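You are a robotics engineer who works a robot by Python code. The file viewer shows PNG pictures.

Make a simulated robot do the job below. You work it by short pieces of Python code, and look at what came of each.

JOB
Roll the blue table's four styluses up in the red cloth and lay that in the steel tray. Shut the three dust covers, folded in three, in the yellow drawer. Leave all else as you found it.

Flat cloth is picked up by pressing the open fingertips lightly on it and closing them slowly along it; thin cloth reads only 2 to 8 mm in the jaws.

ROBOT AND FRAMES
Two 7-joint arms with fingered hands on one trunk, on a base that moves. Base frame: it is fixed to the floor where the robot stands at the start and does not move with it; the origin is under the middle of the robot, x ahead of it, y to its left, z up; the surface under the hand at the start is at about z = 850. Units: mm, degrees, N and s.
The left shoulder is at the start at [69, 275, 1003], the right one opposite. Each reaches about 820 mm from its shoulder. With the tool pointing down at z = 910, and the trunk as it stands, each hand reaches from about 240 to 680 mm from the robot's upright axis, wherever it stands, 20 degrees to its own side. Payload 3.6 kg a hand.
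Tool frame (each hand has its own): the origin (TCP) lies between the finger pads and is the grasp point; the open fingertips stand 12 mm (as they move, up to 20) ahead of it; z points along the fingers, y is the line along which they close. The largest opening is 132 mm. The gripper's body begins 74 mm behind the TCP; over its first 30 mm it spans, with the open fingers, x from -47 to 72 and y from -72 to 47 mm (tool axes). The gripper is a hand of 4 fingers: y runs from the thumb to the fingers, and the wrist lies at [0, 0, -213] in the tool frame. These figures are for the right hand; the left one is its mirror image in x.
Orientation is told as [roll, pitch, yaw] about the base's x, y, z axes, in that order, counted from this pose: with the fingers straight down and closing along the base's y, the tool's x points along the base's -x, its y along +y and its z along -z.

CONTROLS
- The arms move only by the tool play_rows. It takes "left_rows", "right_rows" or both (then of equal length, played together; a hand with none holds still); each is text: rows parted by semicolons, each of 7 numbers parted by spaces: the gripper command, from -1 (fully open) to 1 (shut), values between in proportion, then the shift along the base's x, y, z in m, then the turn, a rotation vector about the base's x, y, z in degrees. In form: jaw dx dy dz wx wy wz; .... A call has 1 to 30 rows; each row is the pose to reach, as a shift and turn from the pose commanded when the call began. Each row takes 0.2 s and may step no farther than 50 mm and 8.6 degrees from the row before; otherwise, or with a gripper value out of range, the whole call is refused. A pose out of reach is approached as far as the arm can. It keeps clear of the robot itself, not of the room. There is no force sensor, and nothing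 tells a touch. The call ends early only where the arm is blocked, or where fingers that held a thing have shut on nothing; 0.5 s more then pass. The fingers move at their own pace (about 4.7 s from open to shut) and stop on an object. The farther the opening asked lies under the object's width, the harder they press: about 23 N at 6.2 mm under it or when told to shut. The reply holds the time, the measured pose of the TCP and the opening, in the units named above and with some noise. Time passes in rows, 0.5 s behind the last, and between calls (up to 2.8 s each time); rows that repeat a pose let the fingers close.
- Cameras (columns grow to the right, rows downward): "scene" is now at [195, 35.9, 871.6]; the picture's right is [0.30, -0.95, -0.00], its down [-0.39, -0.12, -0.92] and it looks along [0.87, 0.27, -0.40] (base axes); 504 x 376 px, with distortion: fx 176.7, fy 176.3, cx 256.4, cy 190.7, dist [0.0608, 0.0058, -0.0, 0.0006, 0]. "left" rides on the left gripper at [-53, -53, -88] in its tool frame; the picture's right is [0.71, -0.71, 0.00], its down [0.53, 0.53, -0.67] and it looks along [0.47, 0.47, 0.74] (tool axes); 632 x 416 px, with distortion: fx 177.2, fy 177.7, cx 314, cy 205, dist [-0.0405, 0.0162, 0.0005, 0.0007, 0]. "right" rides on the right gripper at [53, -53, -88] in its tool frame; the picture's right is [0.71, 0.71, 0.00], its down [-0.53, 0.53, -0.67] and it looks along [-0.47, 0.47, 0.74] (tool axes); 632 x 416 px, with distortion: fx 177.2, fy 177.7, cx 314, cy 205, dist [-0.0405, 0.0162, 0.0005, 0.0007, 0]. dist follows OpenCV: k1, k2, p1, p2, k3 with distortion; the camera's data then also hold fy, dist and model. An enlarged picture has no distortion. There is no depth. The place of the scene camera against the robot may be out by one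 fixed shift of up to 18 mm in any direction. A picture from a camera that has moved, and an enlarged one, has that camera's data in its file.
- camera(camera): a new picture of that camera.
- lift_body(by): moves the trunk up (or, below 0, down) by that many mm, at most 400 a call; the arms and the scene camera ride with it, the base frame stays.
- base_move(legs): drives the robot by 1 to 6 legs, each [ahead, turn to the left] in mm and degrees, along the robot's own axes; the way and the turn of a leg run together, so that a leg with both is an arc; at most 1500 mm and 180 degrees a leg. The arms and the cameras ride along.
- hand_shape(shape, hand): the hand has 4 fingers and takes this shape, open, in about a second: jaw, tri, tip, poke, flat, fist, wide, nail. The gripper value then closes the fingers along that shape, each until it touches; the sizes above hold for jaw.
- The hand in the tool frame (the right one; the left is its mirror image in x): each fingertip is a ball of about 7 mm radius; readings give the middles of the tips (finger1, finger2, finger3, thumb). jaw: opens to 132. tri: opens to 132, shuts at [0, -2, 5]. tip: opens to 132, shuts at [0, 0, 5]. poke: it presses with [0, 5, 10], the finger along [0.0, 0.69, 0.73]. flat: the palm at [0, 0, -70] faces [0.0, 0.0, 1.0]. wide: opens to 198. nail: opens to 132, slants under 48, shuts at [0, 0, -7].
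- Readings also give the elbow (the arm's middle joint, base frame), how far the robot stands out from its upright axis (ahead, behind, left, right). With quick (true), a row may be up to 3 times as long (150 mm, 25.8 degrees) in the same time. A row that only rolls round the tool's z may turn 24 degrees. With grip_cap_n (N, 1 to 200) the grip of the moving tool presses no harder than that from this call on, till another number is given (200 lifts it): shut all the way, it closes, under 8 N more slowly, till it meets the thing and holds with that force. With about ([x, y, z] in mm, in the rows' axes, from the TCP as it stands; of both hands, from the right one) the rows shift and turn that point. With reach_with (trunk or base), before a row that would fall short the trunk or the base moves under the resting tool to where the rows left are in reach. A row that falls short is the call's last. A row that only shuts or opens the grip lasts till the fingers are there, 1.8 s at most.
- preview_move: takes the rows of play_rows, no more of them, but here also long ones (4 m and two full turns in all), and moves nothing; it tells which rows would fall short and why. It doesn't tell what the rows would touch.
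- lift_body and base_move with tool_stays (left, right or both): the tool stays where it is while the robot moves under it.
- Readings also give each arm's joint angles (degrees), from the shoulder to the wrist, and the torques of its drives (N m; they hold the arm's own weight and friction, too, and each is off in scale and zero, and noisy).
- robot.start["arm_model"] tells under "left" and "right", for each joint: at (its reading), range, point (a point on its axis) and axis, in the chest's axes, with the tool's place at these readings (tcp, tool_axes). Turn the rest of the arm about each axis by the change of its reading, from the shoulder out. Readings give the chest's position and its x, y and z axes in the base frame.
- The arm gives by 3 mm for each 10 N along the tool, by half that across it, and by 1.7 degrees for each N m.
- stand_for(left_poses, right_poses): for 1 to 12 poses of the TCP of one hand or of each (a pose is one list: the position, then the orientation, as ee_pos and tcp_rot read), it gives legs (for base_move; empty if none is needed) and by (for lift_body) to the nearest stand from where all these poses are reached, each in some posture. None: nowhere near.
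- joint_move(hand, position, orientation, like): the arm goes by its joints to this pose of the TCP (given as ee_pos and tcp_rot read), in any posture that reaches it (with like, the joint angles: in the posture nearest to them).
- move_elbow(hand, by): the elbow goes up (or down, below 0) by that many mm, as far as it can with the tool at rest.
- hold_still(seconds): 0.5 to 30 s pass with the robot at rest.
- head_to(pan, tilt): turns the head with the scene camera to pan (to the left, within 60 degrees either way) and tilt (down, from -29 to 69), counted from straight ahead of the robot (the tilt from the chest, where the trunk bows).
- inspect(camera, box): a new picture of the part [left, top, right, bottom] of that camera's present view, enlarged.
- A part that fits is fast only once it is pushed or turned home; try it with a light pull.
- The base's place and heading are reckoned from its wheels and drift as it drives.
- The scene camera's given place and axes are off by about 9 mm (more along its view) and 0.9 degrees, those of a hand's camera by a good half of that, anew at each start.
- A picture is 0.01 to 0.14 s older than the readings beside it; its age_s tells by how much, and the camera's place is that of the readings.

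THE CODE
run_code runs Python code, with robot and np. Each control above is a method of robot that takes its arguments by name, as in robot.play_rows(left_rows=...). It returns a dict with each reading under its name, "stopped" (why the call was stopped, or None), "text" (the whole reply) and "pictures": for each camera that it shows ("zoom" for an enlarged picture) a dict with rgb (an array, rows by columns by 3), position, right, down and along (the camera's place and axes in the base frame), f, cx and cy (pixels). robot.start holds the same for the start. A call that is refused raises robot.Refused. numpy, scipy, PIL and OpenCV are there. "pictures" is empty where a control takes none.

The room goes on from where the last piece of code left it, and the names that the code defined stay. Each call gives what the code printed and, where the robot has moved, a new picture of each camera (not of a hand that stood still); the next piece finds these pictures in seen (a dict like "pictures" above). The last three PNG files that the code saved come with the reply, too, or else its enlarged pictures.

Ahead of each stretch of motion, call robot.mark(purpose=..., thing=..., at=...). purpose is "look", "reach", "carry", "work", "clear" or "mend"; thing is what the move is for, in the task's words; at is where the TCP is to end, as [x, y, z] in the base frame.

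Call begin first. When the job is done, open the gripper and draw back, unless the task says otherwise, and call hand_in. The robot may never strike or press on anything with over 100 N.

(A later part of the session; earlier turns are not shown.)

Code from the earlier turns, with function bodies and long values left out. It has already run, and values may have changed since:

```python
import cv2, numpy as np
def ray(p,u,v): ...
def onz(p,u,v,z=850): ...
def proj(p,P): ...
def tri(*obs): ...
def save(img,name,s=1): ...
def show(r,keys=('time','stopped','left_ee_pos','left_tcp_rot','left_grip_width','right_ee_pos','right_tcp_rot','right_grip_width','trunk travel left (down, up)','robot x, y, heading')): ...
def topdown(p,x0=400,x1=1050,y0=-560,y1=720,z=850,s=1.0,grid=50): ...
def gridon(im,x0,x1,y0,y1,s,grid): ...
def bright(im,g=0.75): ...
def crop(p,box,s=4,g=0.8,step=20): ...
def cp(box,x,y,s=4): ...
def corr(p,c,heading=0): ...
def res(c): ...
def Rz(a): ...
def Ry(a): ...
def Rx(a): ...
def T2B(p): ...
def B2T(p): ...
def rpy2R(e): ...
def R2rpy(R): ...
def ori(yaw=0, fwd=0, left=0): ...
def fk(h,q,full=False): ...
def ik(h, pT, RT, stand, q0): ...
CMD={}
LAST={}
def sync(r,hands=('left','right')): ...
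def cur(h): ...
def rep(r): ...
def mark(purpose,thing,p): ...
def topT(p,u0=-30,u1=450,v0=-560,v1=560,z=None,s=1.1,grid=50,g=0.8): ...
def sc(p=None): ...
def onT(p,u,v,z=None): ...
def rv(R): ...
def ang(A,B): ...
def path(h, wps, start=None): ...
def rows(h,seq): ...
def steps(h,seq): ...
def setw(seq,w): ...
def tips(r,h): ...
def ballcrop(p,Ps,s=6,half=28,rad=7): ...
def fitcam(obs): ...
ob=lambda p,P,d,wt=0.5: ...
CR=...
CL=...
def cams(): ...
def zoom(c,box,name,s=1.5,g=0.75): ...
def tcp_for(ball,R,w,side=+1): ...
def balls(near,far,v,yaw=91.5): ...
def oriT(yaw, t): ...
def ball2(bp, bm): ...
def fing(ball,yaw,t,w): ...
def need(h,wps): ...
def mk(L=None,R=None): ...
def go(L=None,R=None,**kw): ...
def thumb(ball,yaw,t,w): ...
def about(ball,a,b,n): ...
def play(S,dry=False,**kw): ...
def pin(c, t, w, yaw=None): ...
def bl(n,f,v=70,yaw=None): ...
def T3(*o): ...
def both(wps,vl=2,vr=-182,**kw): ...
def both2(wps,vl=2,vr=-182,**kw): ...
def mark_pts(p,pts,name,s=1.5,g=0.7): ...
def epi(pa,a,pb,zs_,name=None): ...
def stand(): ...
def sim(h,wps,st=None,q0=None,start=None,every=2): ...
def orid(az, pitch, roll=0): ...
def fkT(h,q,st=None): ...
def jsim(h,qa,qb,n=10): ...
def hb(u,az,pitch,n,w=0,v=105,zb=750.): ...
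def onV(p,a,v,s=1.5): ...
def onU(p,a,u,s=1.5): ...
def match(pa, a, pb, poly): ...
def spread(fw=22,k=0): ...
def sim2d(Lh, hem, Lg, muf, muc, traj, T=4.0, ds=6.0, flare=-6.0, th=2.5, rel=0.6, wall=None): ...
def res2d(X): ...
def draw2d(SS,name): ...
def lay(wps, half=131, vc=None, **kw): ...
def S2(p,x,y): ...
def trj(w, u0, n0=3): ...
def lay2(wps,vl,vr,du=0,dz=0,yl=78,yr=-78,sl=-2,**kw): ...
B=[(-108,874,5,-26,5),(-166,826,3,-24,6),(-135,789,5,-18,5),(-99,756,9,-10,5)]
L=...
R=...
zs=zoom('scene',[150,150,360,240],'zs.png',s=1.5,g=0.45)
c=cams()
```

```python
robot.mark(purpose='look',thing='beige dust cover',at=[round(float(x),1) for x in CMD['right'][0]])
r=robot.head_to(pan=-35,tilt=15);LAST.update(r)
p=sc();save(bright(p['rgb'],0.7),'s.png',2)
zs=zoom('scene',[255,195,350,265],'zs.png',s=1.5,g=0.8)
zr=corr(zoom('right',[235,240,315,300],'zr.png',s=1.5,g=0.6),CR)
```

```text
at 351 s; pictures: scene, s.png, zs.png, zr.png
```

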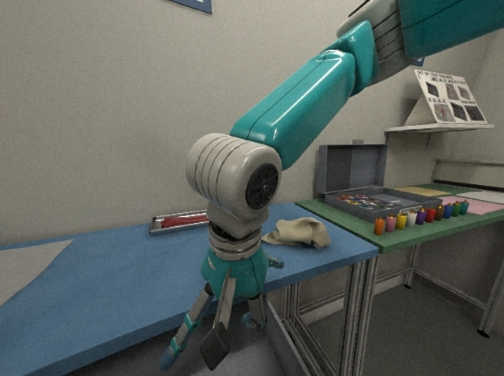

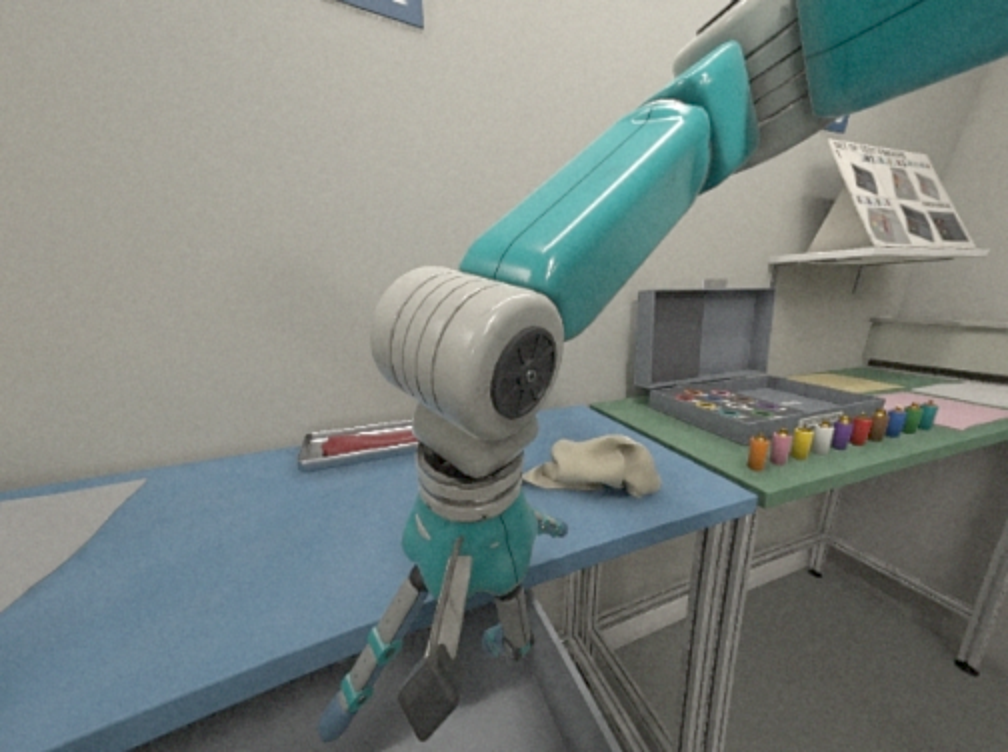

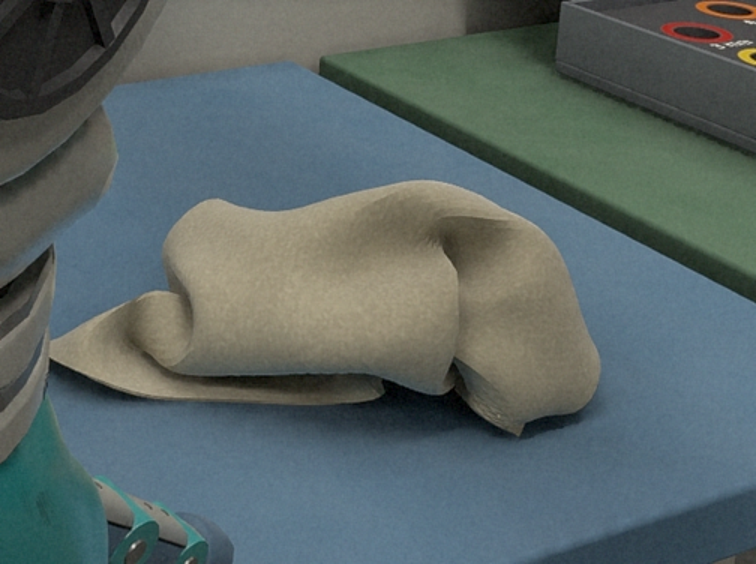

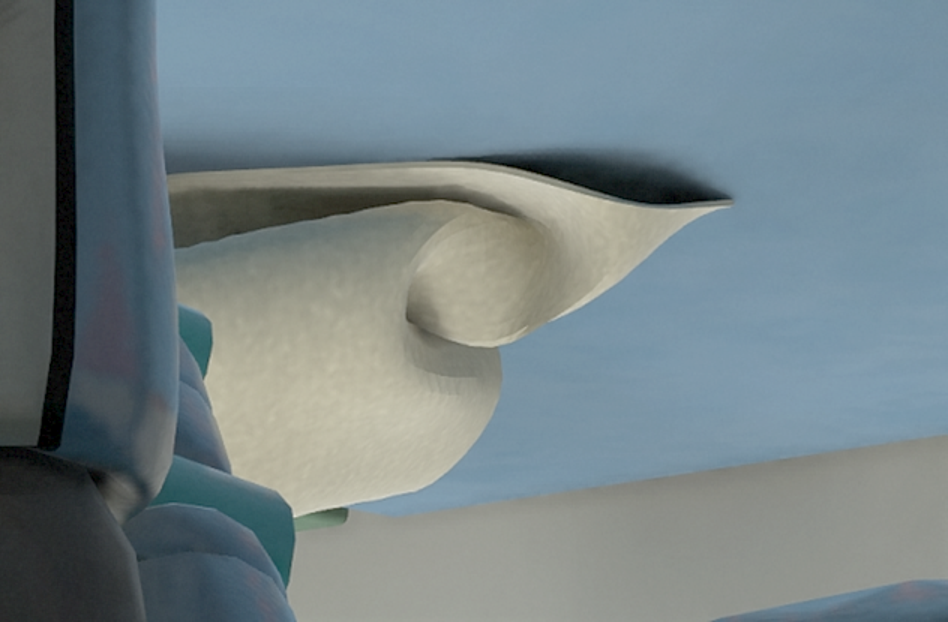

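```python
print('tip',T3((zs,50,357),(zr,732,204)))
far=[(732,206),(690,222),(640,262),(600,295),(548,322)]
near=[(732,202),(660,206),(600,192),(540,172),(480,162),(400,163)]
for a in[(75,337),(100,320),(130,302)]: print('far',match(zs,a,zr,far))
for a in[(80,373),(110,388),(145,397)]: print('near',match(zs,a,zr,near))
zs0,zr0=zs,zr
RB=ori(-112,4,-3)
mark('reach','beige dust cover, corner',(146,-262,864))
r=go(R=[((40,-180,935),ori(-92,10,-4),38,5),((146,-262,912),RB,42,6)])
zr=corr(zoom('right',[230,110,400,290],'zr.png',s=1.5,g=0.8),CR)
zs=zoom('scene',[235,190,325,260],'zs.png',s=1.5,g=0.8)
```

```text
tip (array([ 171.5, -264. ,  844.3]), 6.2)
far (array([ 126.2, -257.9,  874.9]), 0.0)
far (array([ 133.7, -271.7,  874.8]), 0.0)
far (array([ 156.1, -294.4,  867.5]), 2.1)
near (array([ 139.8, -267.2,  851.2]), 0.1)
near (array([ 130.7, -274.9,  848.3]), 0.1)
near (array([ 124.7, -286.2,  845.2]), 0.0)
t=354.0 stopped=None
 left: T[-85.9 189.4 895.1] rpy[-13.8  -2.   80.2] w=33.6 q=[ 100   36 -120  114 -114   45   88]
 right: T[ 144.9 -262.   912.2] rpy[   4.4   -1.4 -112.1] w=39.7 q=[  83   53 -104   70  101  -61   62]
at 354 s; pictures: scene, right, zr.png, zs.png
```

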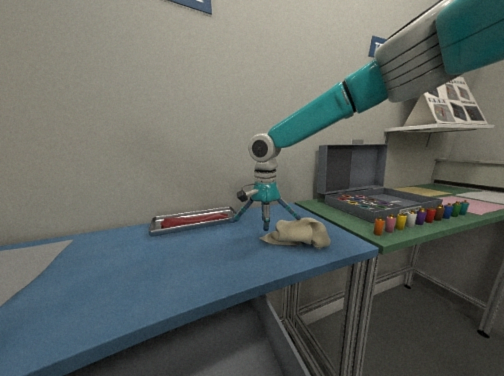

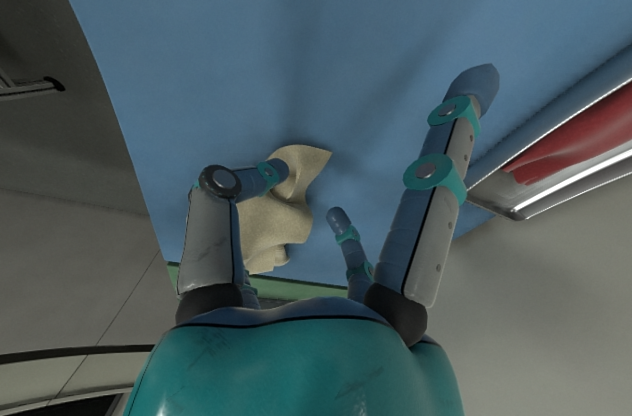

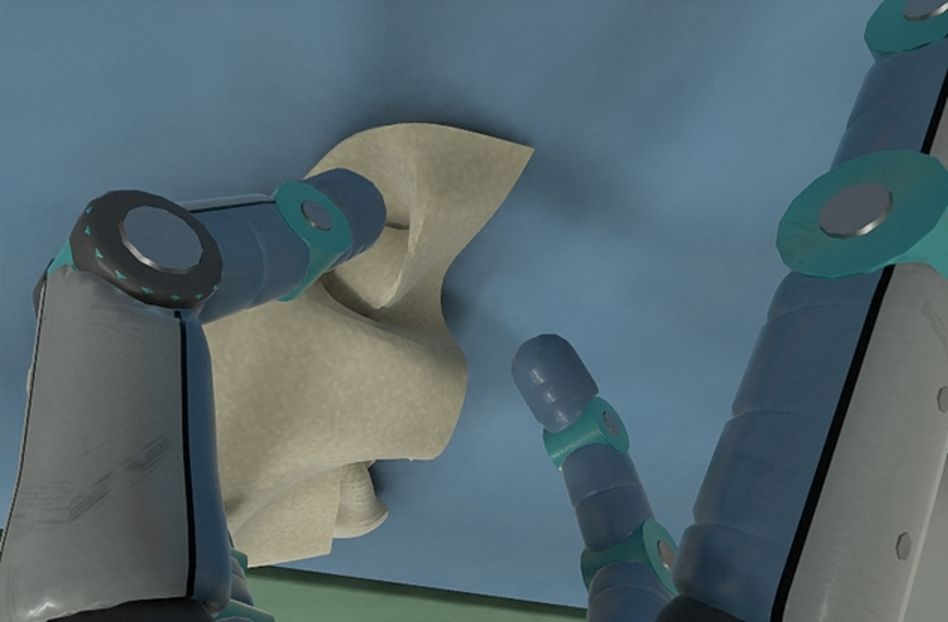

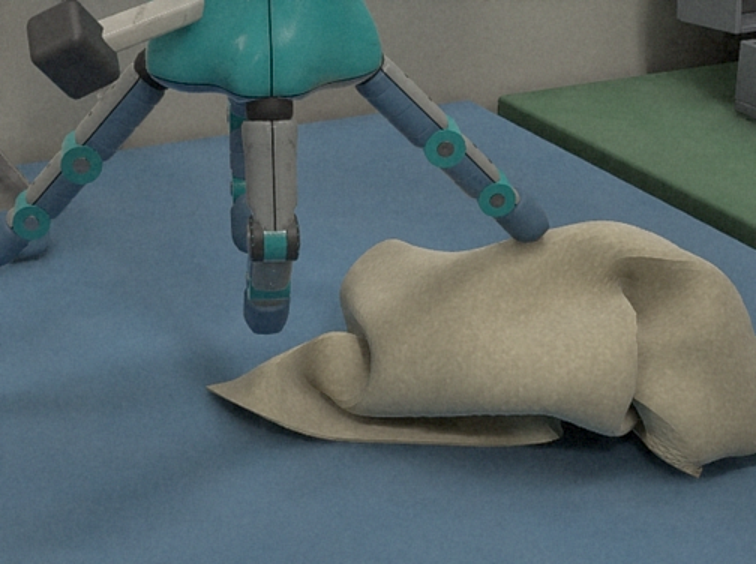

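```python
print('tip',T3((zr,535,150),(zr0,732,204)),T3((zr,535,150),(zs,207,387)))
fe=[(535,150),(510,195),(470,240),(448,272),(442,300)]
ne=[(535,150),(480,133),(420,122),(370,130),(335,147),(310,175)]
for a in [(690,222),(640,262),(600,295),(560,318)]: print('far',match(zr0,a,zr,fe))
for a in [(660,206),(600,192),(540,172),(480,162)]: print('near',match(zr0,a,zr,ne))
for a in [(240,372),(275,355),(310,340)]: print('far s',match(zs,a,zr,fe))
for a in [(245,407),(285,428),(330,439)]: print('near s',match(zs,a,zr,ne))
tp=[B2T(x) for x in tips(r,'right')];print(tp)
print('thumb by scene',onU(zs,(265,315),tp[3][0]))
```

```text
tip (array([ 163.5, -251.8,  850.3]), 0.5) (array([ 162.8, -254. ,  851.9]), 3.3)
far (array([ 162.8, -262. ,  852.3]), 0.1)
far (array([ 157.6, -270.8,  860.1]), 0.0)
far (array([ 153.4, -277.4,  866.4]), 0.1)
far (array([ 151.7, -285.8,  869.8]), 0.0)
near (array([ 134.1, -250.7,  858.3]), 0.0)
near (array([ 123.2, -256.9,  857.2]), 0.0)
near (array([ 116.3, -265.8,  853.4]), 0.0)
near (array([ 111.7, -276.5,  850.6]), 0.1)
far s (array([ 158.9, -269.2,  858.2]), 0.0)
far s (array([ 153.3, -281. ,  865.6]), 0.1)
far s (array([ 154.1, -296. ,  868. ]), 0.3)
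near s (array([ 120.8, -252.2,  868. ]), 0.0)
near s (array([ 113.9, -264.5,  860.7]), 0.0)
near s (array([ 110.1, -279.4,  854.1]), 1.2)
[array([ 180.1, -176.2,  916.8]), array([ 170.1, -272.8,  908.2]), array([ 108.9, -350.6,  923.4]), array([ 119.6, -250.9,  905. ])]
thumb by scene [ 119.6 -258.6  902.3]
at 354 s; pictures: none, as the robot has not moved
```

```python
th=np.array([141,-255.5,859.]);fi=np.array([166.5,-288,858.5])
a=ball2(fi+[0,0,22],th+[0,0,22]);b=ball2(fi,th)
r=go(R=[(*a,5),(*b,4)])
print([B2T(x) for x in tips(r,'right')])
zr=corr(zoom('right',[230,110,400,290],'zr.png',s=1.5,g=0.8),CR)
zs=zoom('scene',[240,205,310,262],'zs.png',s=1.5,g=0.8)
```

```text
t=356.2 stopped=None
 left: T[-86.  189.5 895.3] rpy[-13.8  -2.   80.2] w=33.6 q=[ 100   36 -120  114 -113   45   88]
 right: T[ 152.5 -271.4  864.8] rpy[  -0.9    0.1 -142. ] w=26.6 q=[  77   48 -102   55  110  -61   79]
[array([ 224.4, -215.1,  871.4]), array([ 164.7, -287.6,  859.2]), array([  76.8, -330.7,  874.2]), array([ 140.3, -255.2,  860.1])]
at 356 s; pictures: scene, right, zr.png, zs.png
```

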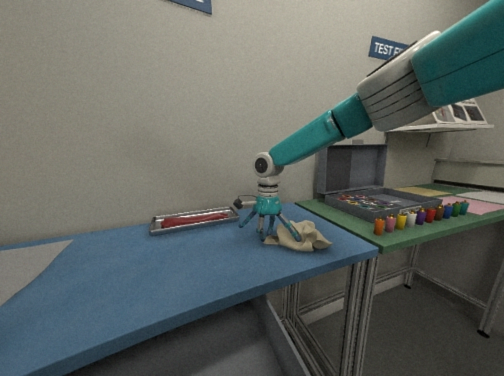

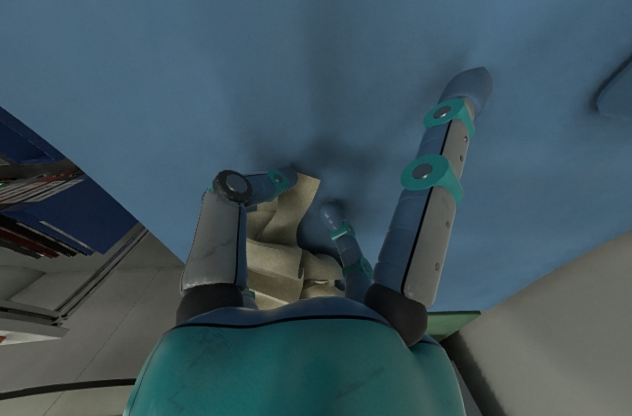

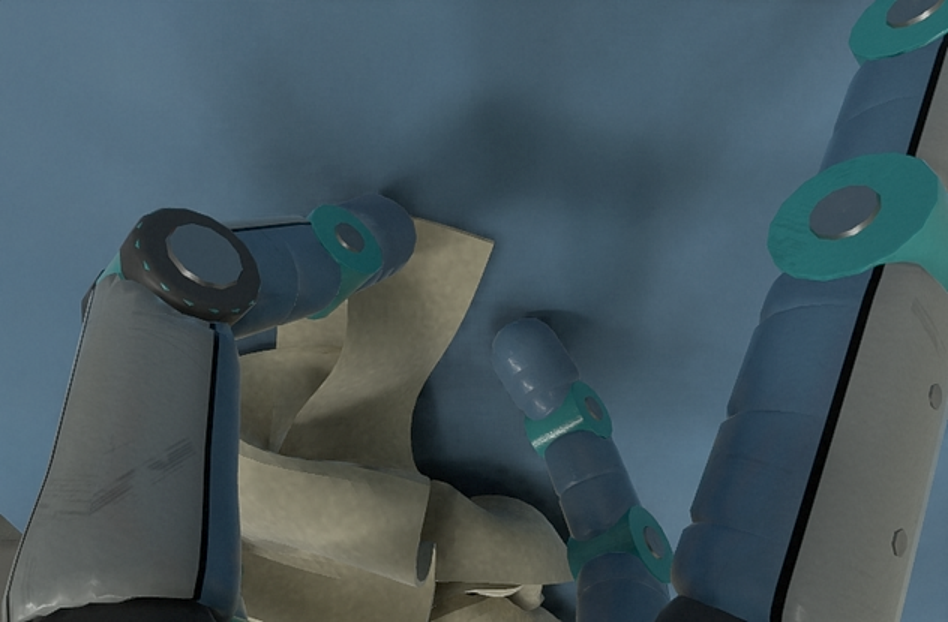

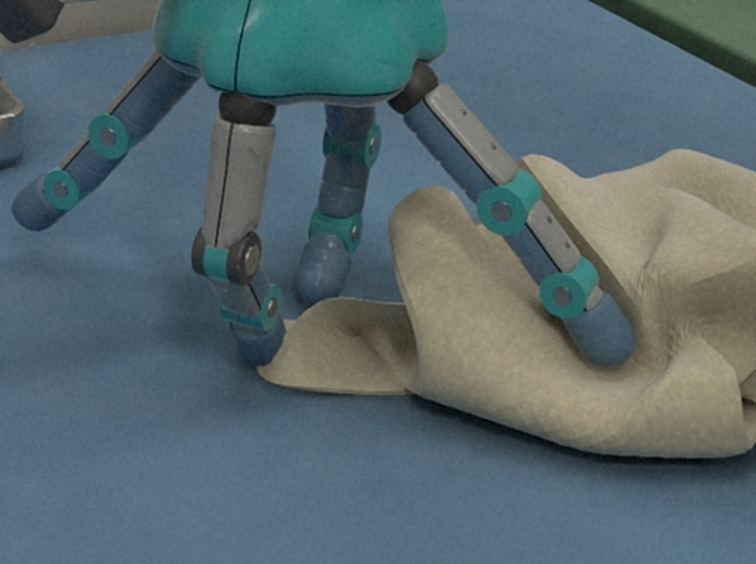

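```python
th=np.array([141.5,-256,858.3]);dirn=np.array([25,-32,0.])/np.hypot(25,32)
b=ball2(th+dirn*14-[0,0,0.8],th)
b=(b[0],cur('right')[1],0.)
r=go(R=[(*b,7),(None,None,0,2)])
mark('carry','beige dust cover',(100,-185,1285))
r=go(R=[(b[0]+[0,3,45],None,0,5)])
zr=corr(zoom('right',[230,110,400,290],'zr.png',s=1.5,g=0.8),CR)
zs=zoom('scene',[240,195,310,255],'zs.png',s=1.5,g=0.8)
```

```text
t=359.0 stopped=None
 left: T[-86.9 189.5 895.5] rpy[-13.9  -2.   80.2] w=33.6 q=[ 100   36 -120  114 -113   45   88]
 right: T[ 145.2 -262.4  867.9] rpy[  -0.7    0.2 -142.1] w=0.0 q=[  78   48 -103   59  109  -60   83]
t=360.6 stopped=None
 left: T[-86.  189.6 895.3] rpy[-13.8  -2.   80.2] w=33.6 q=[ 100   36 -120  114 -113   45   88]
 right: T[ 144.6 -258.6  908.2] rpy[  -0.9    0.2 -142. ] w=0.0 q=[  81   52 -102   64  108  -64   85]
at 361 s; pictures: scene, right, zr.png, zs.png
```

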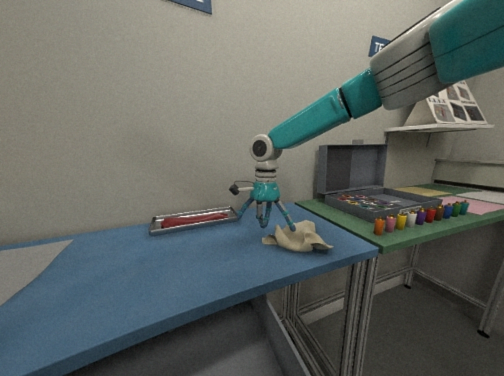

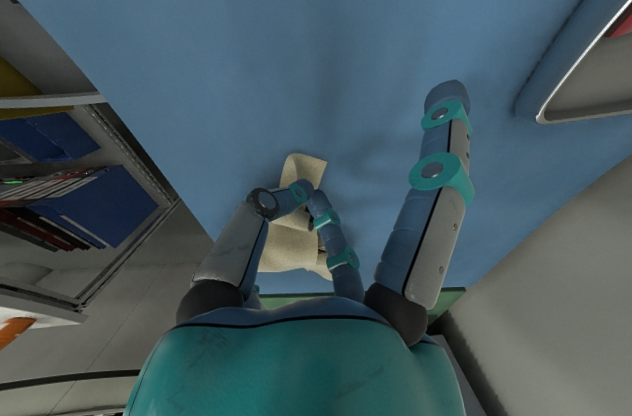

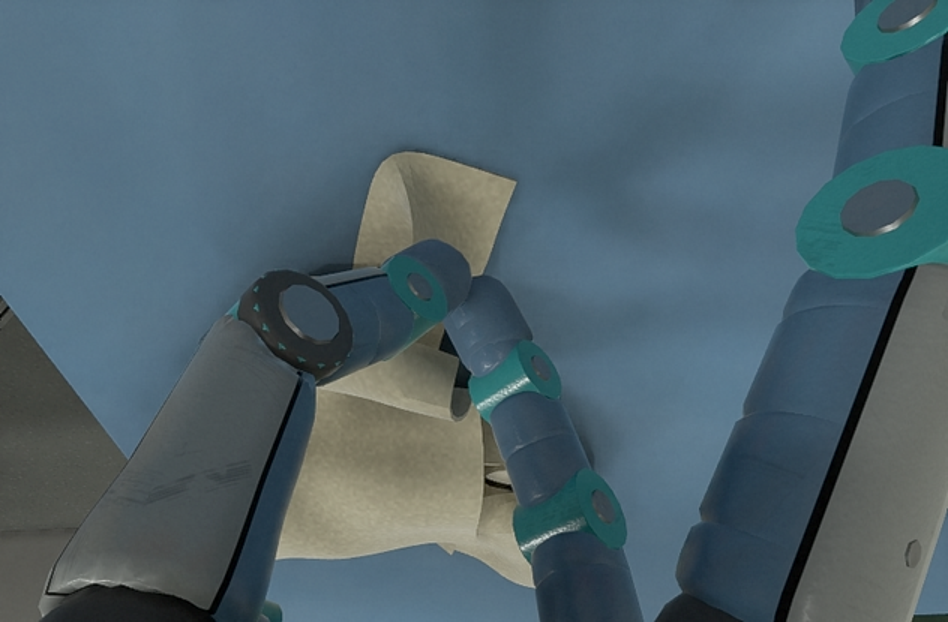

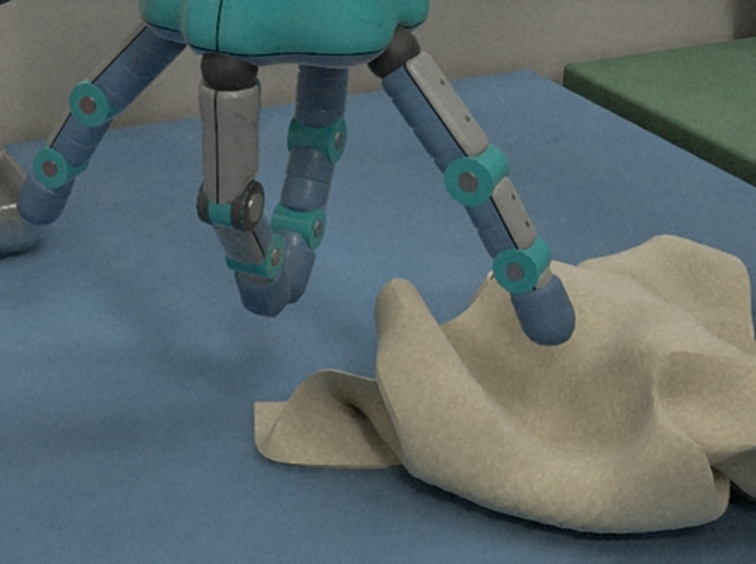

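```python
zs1=zoom('scene',[250,205,345,265],'zs1.png',s=1.5,g=0.8)
zs2=zoom('scene',[257,225,287,250],'zs2.png',s=1.5,g=0.8)
zr2=corr(zoom('right',[270,140,350,200],'zr2.png',s=1.5,g=0.9),CR)
```

```text
at 361 s; pictures: zs1.png, zs2.png, zr2.png
```

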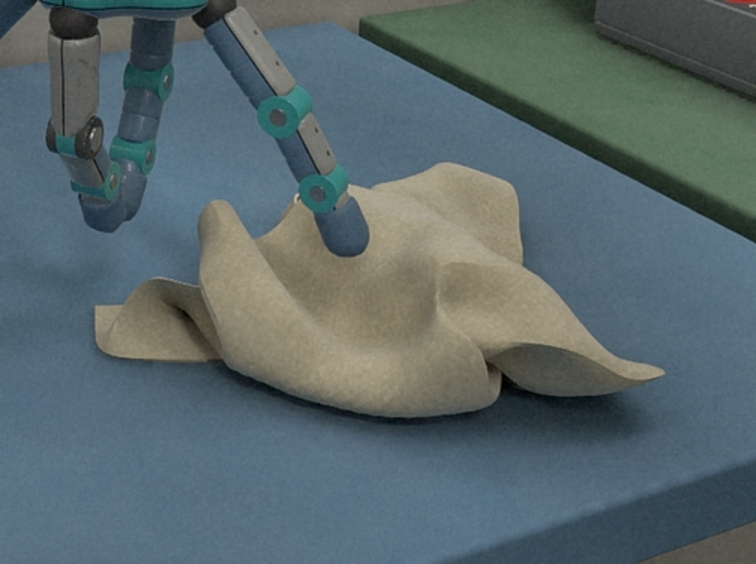

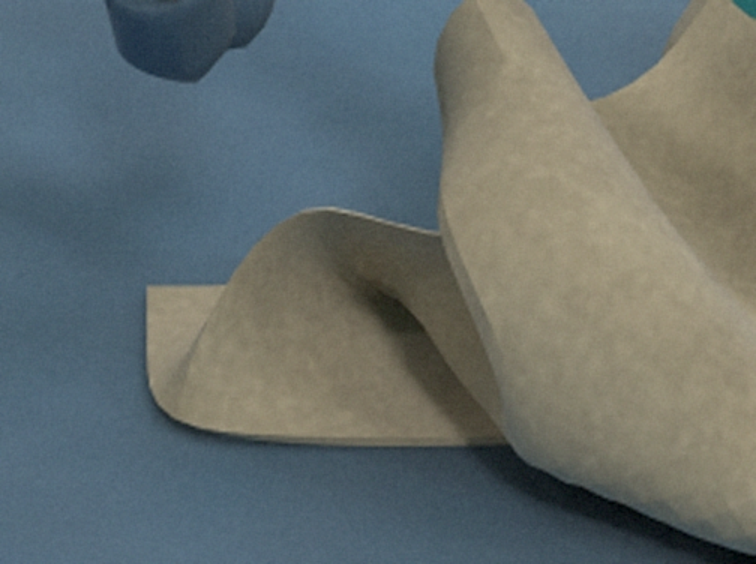

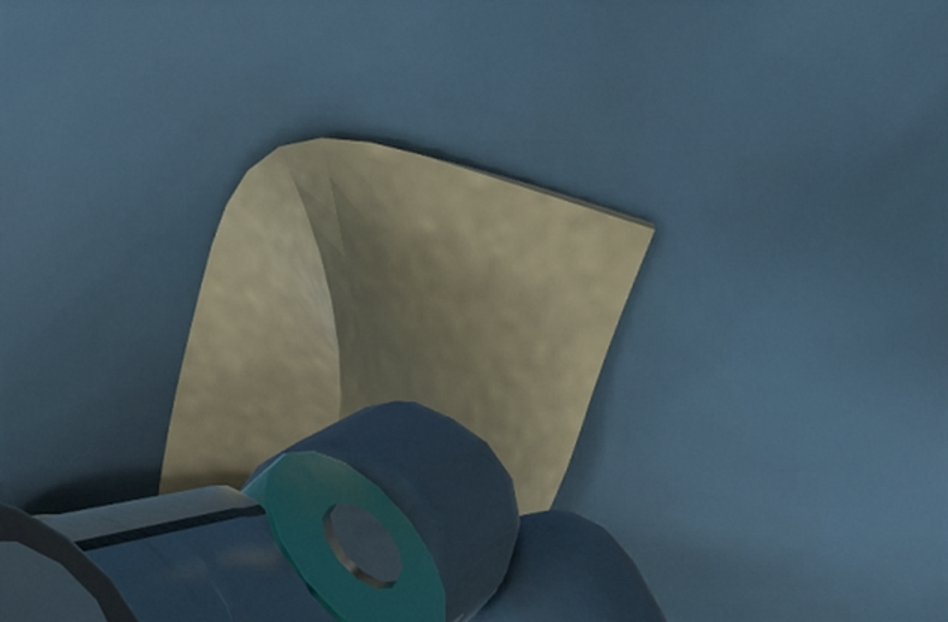

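```python
for zz in(860,875,890): print(onT(zs1,665/1.5,373/1.5,zz))
print('shadow',onT(zs1,635/1.5,425/1.5,851))
e=onT(zs1,665/1.5,373/1.5,876)
mark('reach','beige dust cover, corner',e+[8,12,5])
r=go(R=[((105,-300,945),ori(-130,4,3),25,4),(e+[8,14,62],ori(-115,4,8),40,6)])
zr=corr(zoom('right',[220,90,420,290],'zr.png',s=1.5,g=0.8),CR)
zs=zoom('scene',[290,205,365,265],'zs.png',s=1.5,g=0.8)
```

```text
[  30.  -419.5  860. ]
[  12.8 -398.9  875. ]
[  -4.3 -378.2  890. ]
shadow [  21.1 -398.1  851. ]
t=363.0 stopped=None
 left: T[-86.3 189.5 895.5] rpy[-13.8  -2.   80.2] w=33.6 q=[ 100   36 -120  114 -114   45   88]
 right: T[  18.1 -383.5  939. ] rpy[   0.1    9.  -114.7] w=40.6 q=[  78   90 -102  102  103  -51   56]
at 363 s; pictures: scene, right, zr.png, zs.png
```

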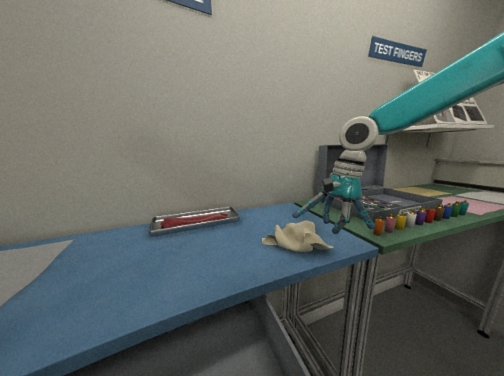

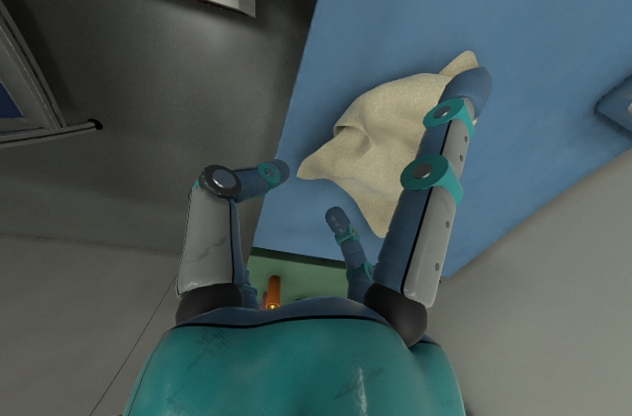

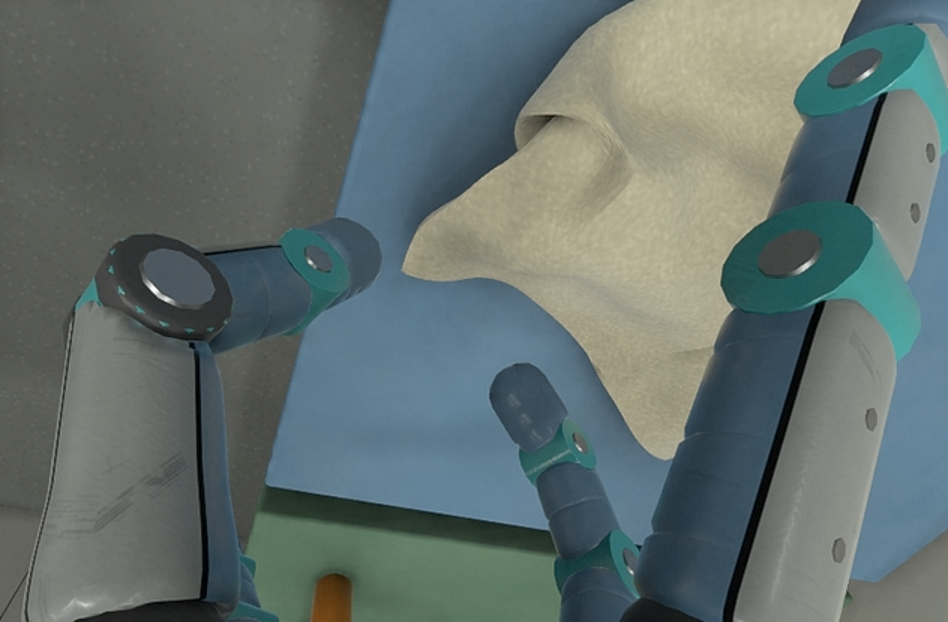

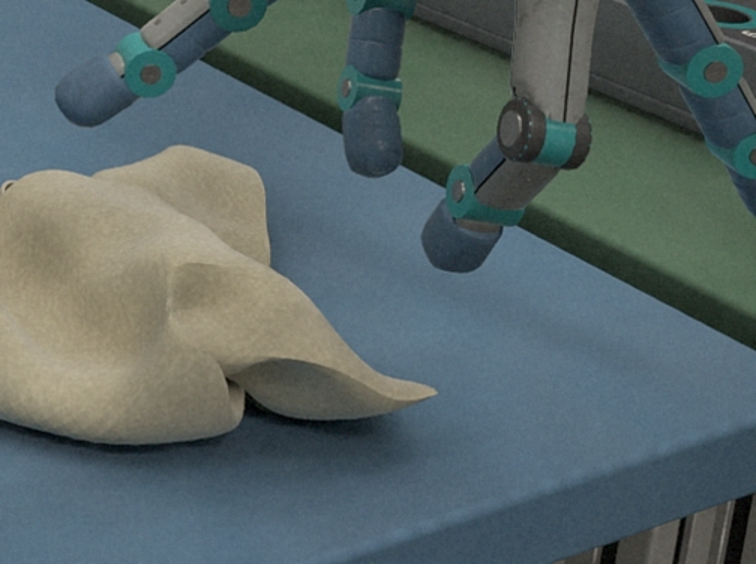

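```python
print('tip',T3((zr,402,270),(zs,438,393)))
le=[(402,270),(412,240),(425,218),(470,187),(520,150),(555,118)]
re_=[(402,270),(420,279),(460,280),(490,279),(520,290),(560,325)]
for a in[(420,399),(395,400),(370,388),(340,372),(300,360),(260,362)]: print('upper',a,match(zs,a,zr,le))
for a in[(420,400),(390,411),(360,418),(320,421),(280,414)]: print('lower',a,match(zs,a,zr,re_))
for a in[(410,382),(375,370),(345,340),(310,300)]: print('back',a,match(zs,a,zr,re_))
tp=[B2T(x) for x in tips(r,'right')];print(tp)
print('thumb by scene',onU(zs,(458,236),tp[3][0]),'finger',onU(zs,(373,148),tp[1][0]))
zr2=corr(zoom('right',[285,125,375,205],'zr2.png',s=1.5,g=1.0),CR)
zs2=zoom('scene',[308,232,338,256],'zs2.png',s=1.5,g=0.8)
```

```text
tip (array([  12.9, -397. ,  875.4]), 1.7)
upper (420, 399) (array([  14.3, -394.6,  873.3]), 0.0)
upper (395, 400) (array([  14. , -384.8,  875.7]), 0.0)
upper (370, 388) (array([  14.5, -375.5,  881.3]), 0.0)
upper (340, 372) (array([  18.1, -367.7,  886.1]), 0.1)
upper (300, 360) (array([  23.6, -358.7,  888.8]), 0.0)
upper (260, 362) (array([  30.1, -350.9,  886.5]), 0.1)
lower (420, 400) (array([  17.8, -398.8,  869.9]), 0.0)
lower (390, 411) (array([  31.6, -403.6,  857.1]), 0.0)
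lower (360, 418) (array([  43.5, -405.4,  847.3]), 0.0)
lower (320, 421) (array([  60.5, -407.4,  835.6]), 0.0)
lower (280, 414) (array([  91.8, -422.3,  815.8]), 0.0)
back (410, 382) (array([  20.8, -397.6,  874.1]), 0.1)
back (375, 370) (array([  31.6, -395.7,  872.3]), 0.1)
back (345, 340) (array([  38.1, -389.8,  879.7]), 0.0)
back (310, 300) (array([  49.4, -386.4,  887.3]), 0.0)
[array([  55.7, -302.1,  959.4]), array([  41.9, -393. ,  934.4]), array([ -22.3, -470.8,  933. ]), array([  -6.4, -371.4,  934. ])]
thumb by scene [  -6.4 -376.1  935.9] finger [  41.9 -396.1  936.2]
at 363 s; pictures: zr2.png, zs2.png
```

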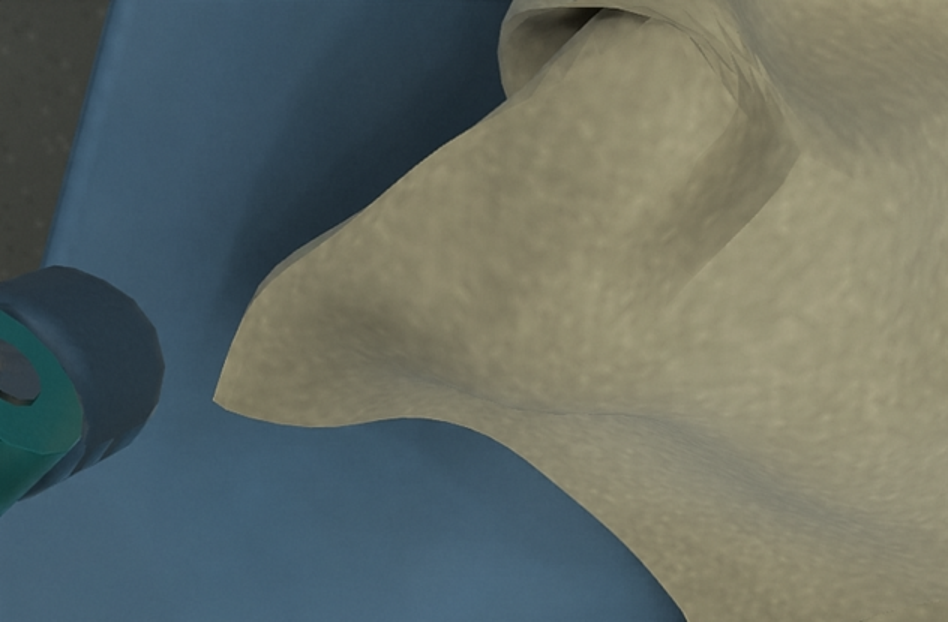

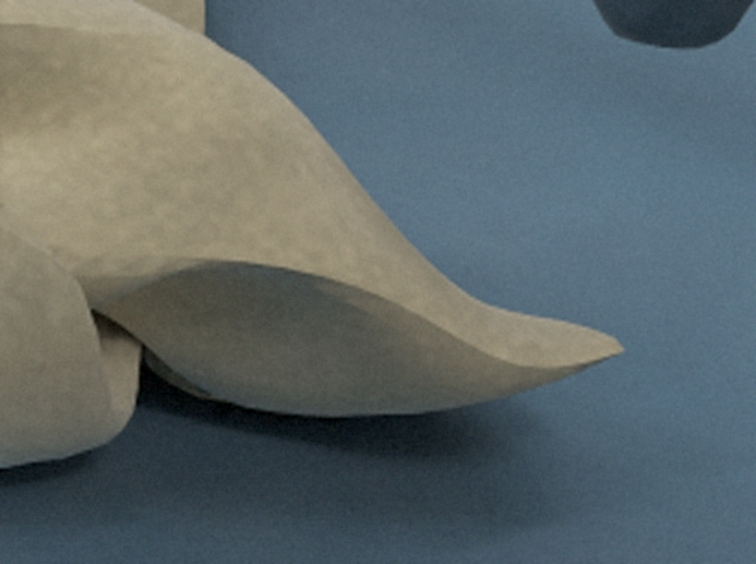

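```python
cb=np.array([25.,-384,877])
w1=pin(cb+[-11,11,24],-20,36,-133);w2=pin(cb+[-9,9,2],-25,36,-135);w3=pin(cb,-25,32,-135)
if go(R=[(*w1,4),(*w2,3),(*w3,3)],dry=True):
    r=go(R=[(*w1,4),(*w2,3),(*w3,3)])
    zr=corr(zoom('right',[230,110,400,290],'zr.png',s=1.5,g=0.8),CR)
    zs=zoom('scene',[295,215,360,265],'zs.png',s=1.5,g=0.8)
```

```text
preview: every row is in reach
t=365.4 stopped=None
 left: T[-86.1 189.5 895.3] rpy[-13.8  -2.   80.2] w=33.6 q=[ 100   36 -120  114 -113   45   88]
 right: T[  22.  -382.2  882.1] rpy[  24.7    0.  -135. ] w=32.0 q=[  76   78 -110  113   54  -60  123]
at 365 s; pictures: scene, right, zr.png, zs.png
```

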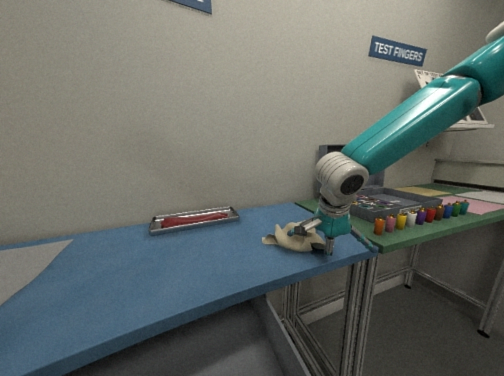

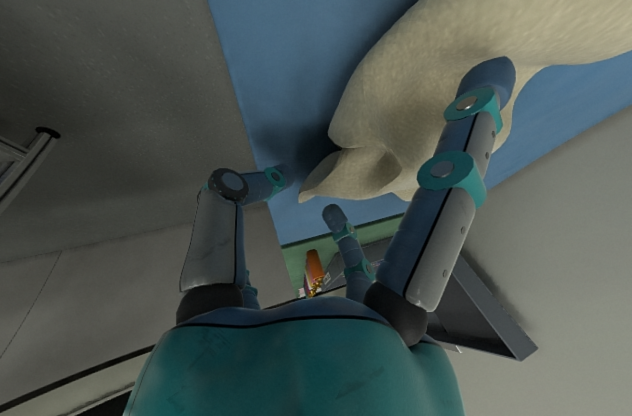

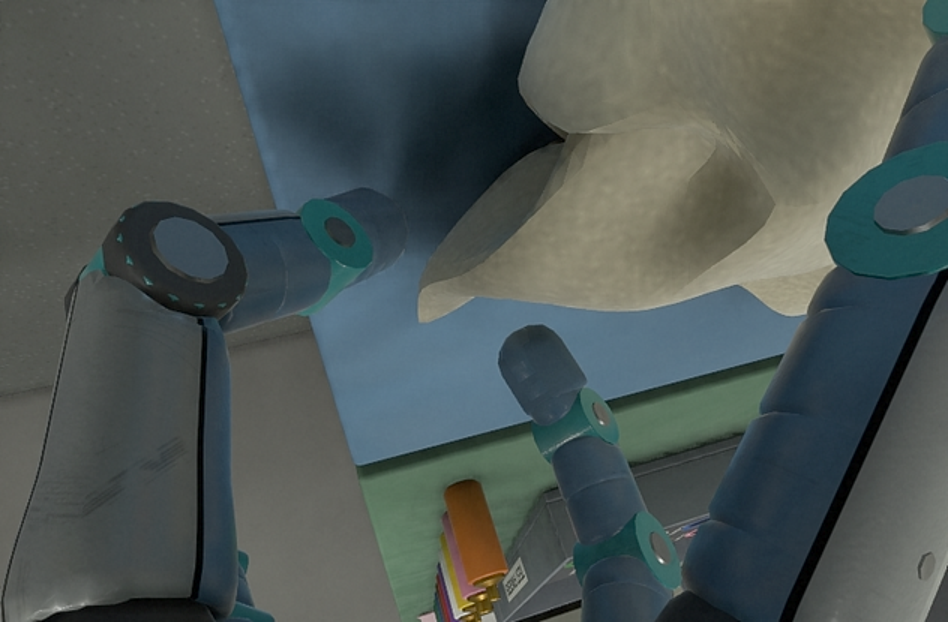

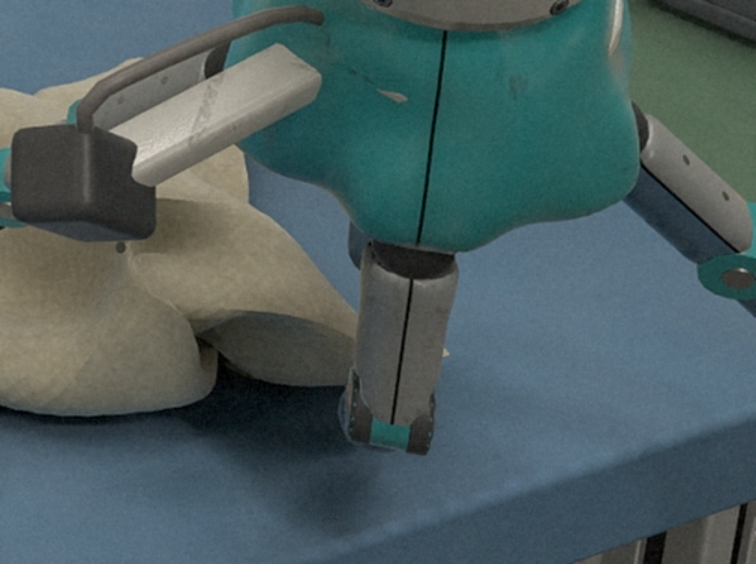

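```python
w4=pin(cb+[3,1,-3],-25,0,-135)
r=go(R=[(w4[0],w4[1],22,3),(None,None,0,5),(None,None,0,1)])
mark('carry','beige dust cover',(80,-190,1285))
r=go(R=[(w4[0]+[0,0,45],None,0,5)])
zr=corr(zoom('right',[230,110,400,290],'zr.png',s=1.5,g=0.8),CR)
zs=zoom('scene',[295,200,365,260],'zs.png',s=1.5,g=0.8)
```

```text
t=368.2 stopped=None
 left: T[-86.2 189.5 895.3] rpy[-13.8  -2.   80.2] w=33.6 q=[ 100   36 -120  114 -113   45   88]
 right: T[  25.4 -381.6  878.6] rpy[  24.7    0.  -135. ] w=12.5 q=[  76   77 -109  112   54  -60  123]
t=369.7 stopped=None
 left: T[-86.2 189.5 895.3] rpy[-13.8  -2.   80.2] w=33.6 q=[ 100   36 -120  114 -113   45   88]
 right: T[  25.2 -381.3  924.8] rpy[  24.7    0.  -135. ] w=12.8 q=[  82   81 -109  116   59  -63  119]
at 370 s; pictures: scene, right, zr.png, zs.png
```

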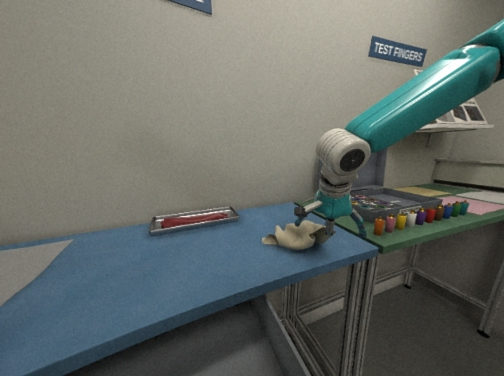

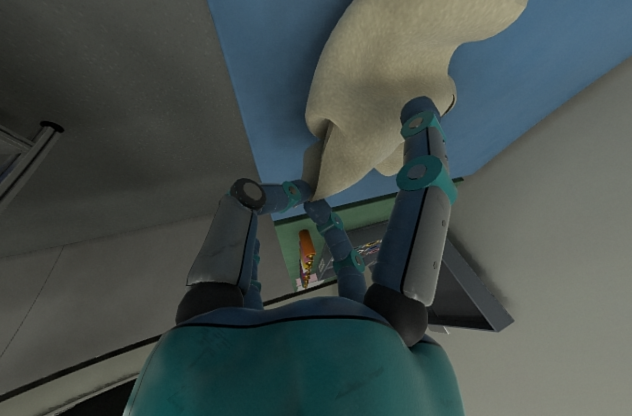

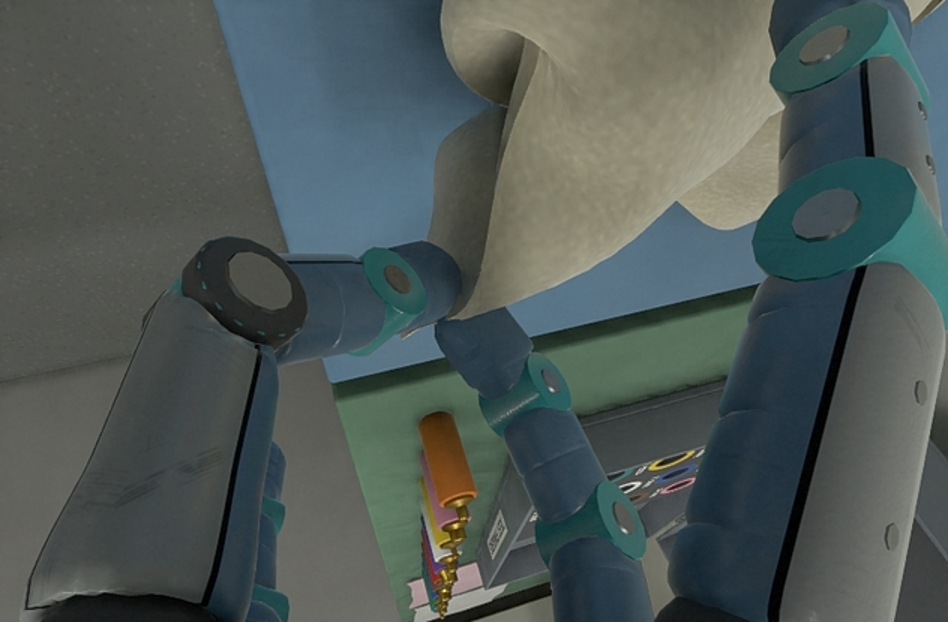

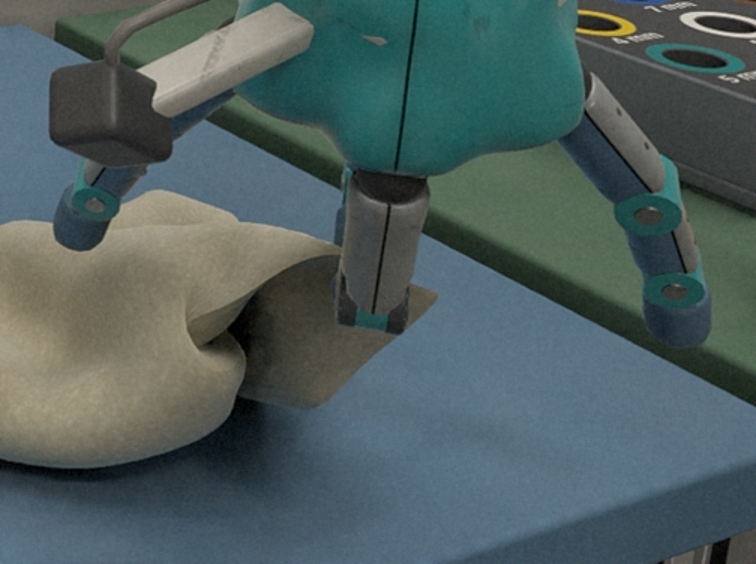

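```python
Rw=[((55,-355,1030),ori(-120,20,-12),0,6),((80,-270,1190),ori(-100,24,-14),0,8),((85,-175,1290),ori(-90,30,-14),0,8)]
if go(R=Rw,dry=True):
    r=go(R=Rw)
    r=robot.head_to(pan=-33,tilt=5);LAST.update(r)
    p=sc();save(bright(p['rgb'],0.8),'s.png',2)
    zr=corr(zoom('right',[220,20,480,240],'zr.png',s=1.5,g=0.8),CR)
    zs=zoom('scene',[150,90,360,310],'zs.png',s=1.5,g=0.8)
```

```text
preview: every row is in reach
t=374.5 stopped=None
 left: T[-86.2 189.6 895.3] rpy[-13.8  -2.   80.2] w=33.6 q=[ 100   36 -120  114 -114   45   88]
 right: T[  83.7 -175.2 1291. ] rpy[ 30.5 -12.2 -97.1] w=12.5 q=[122  62 -92  96  92 -95  68]
at 377 s; pictures: scene, right, s.png, zr.png, zs.png
```

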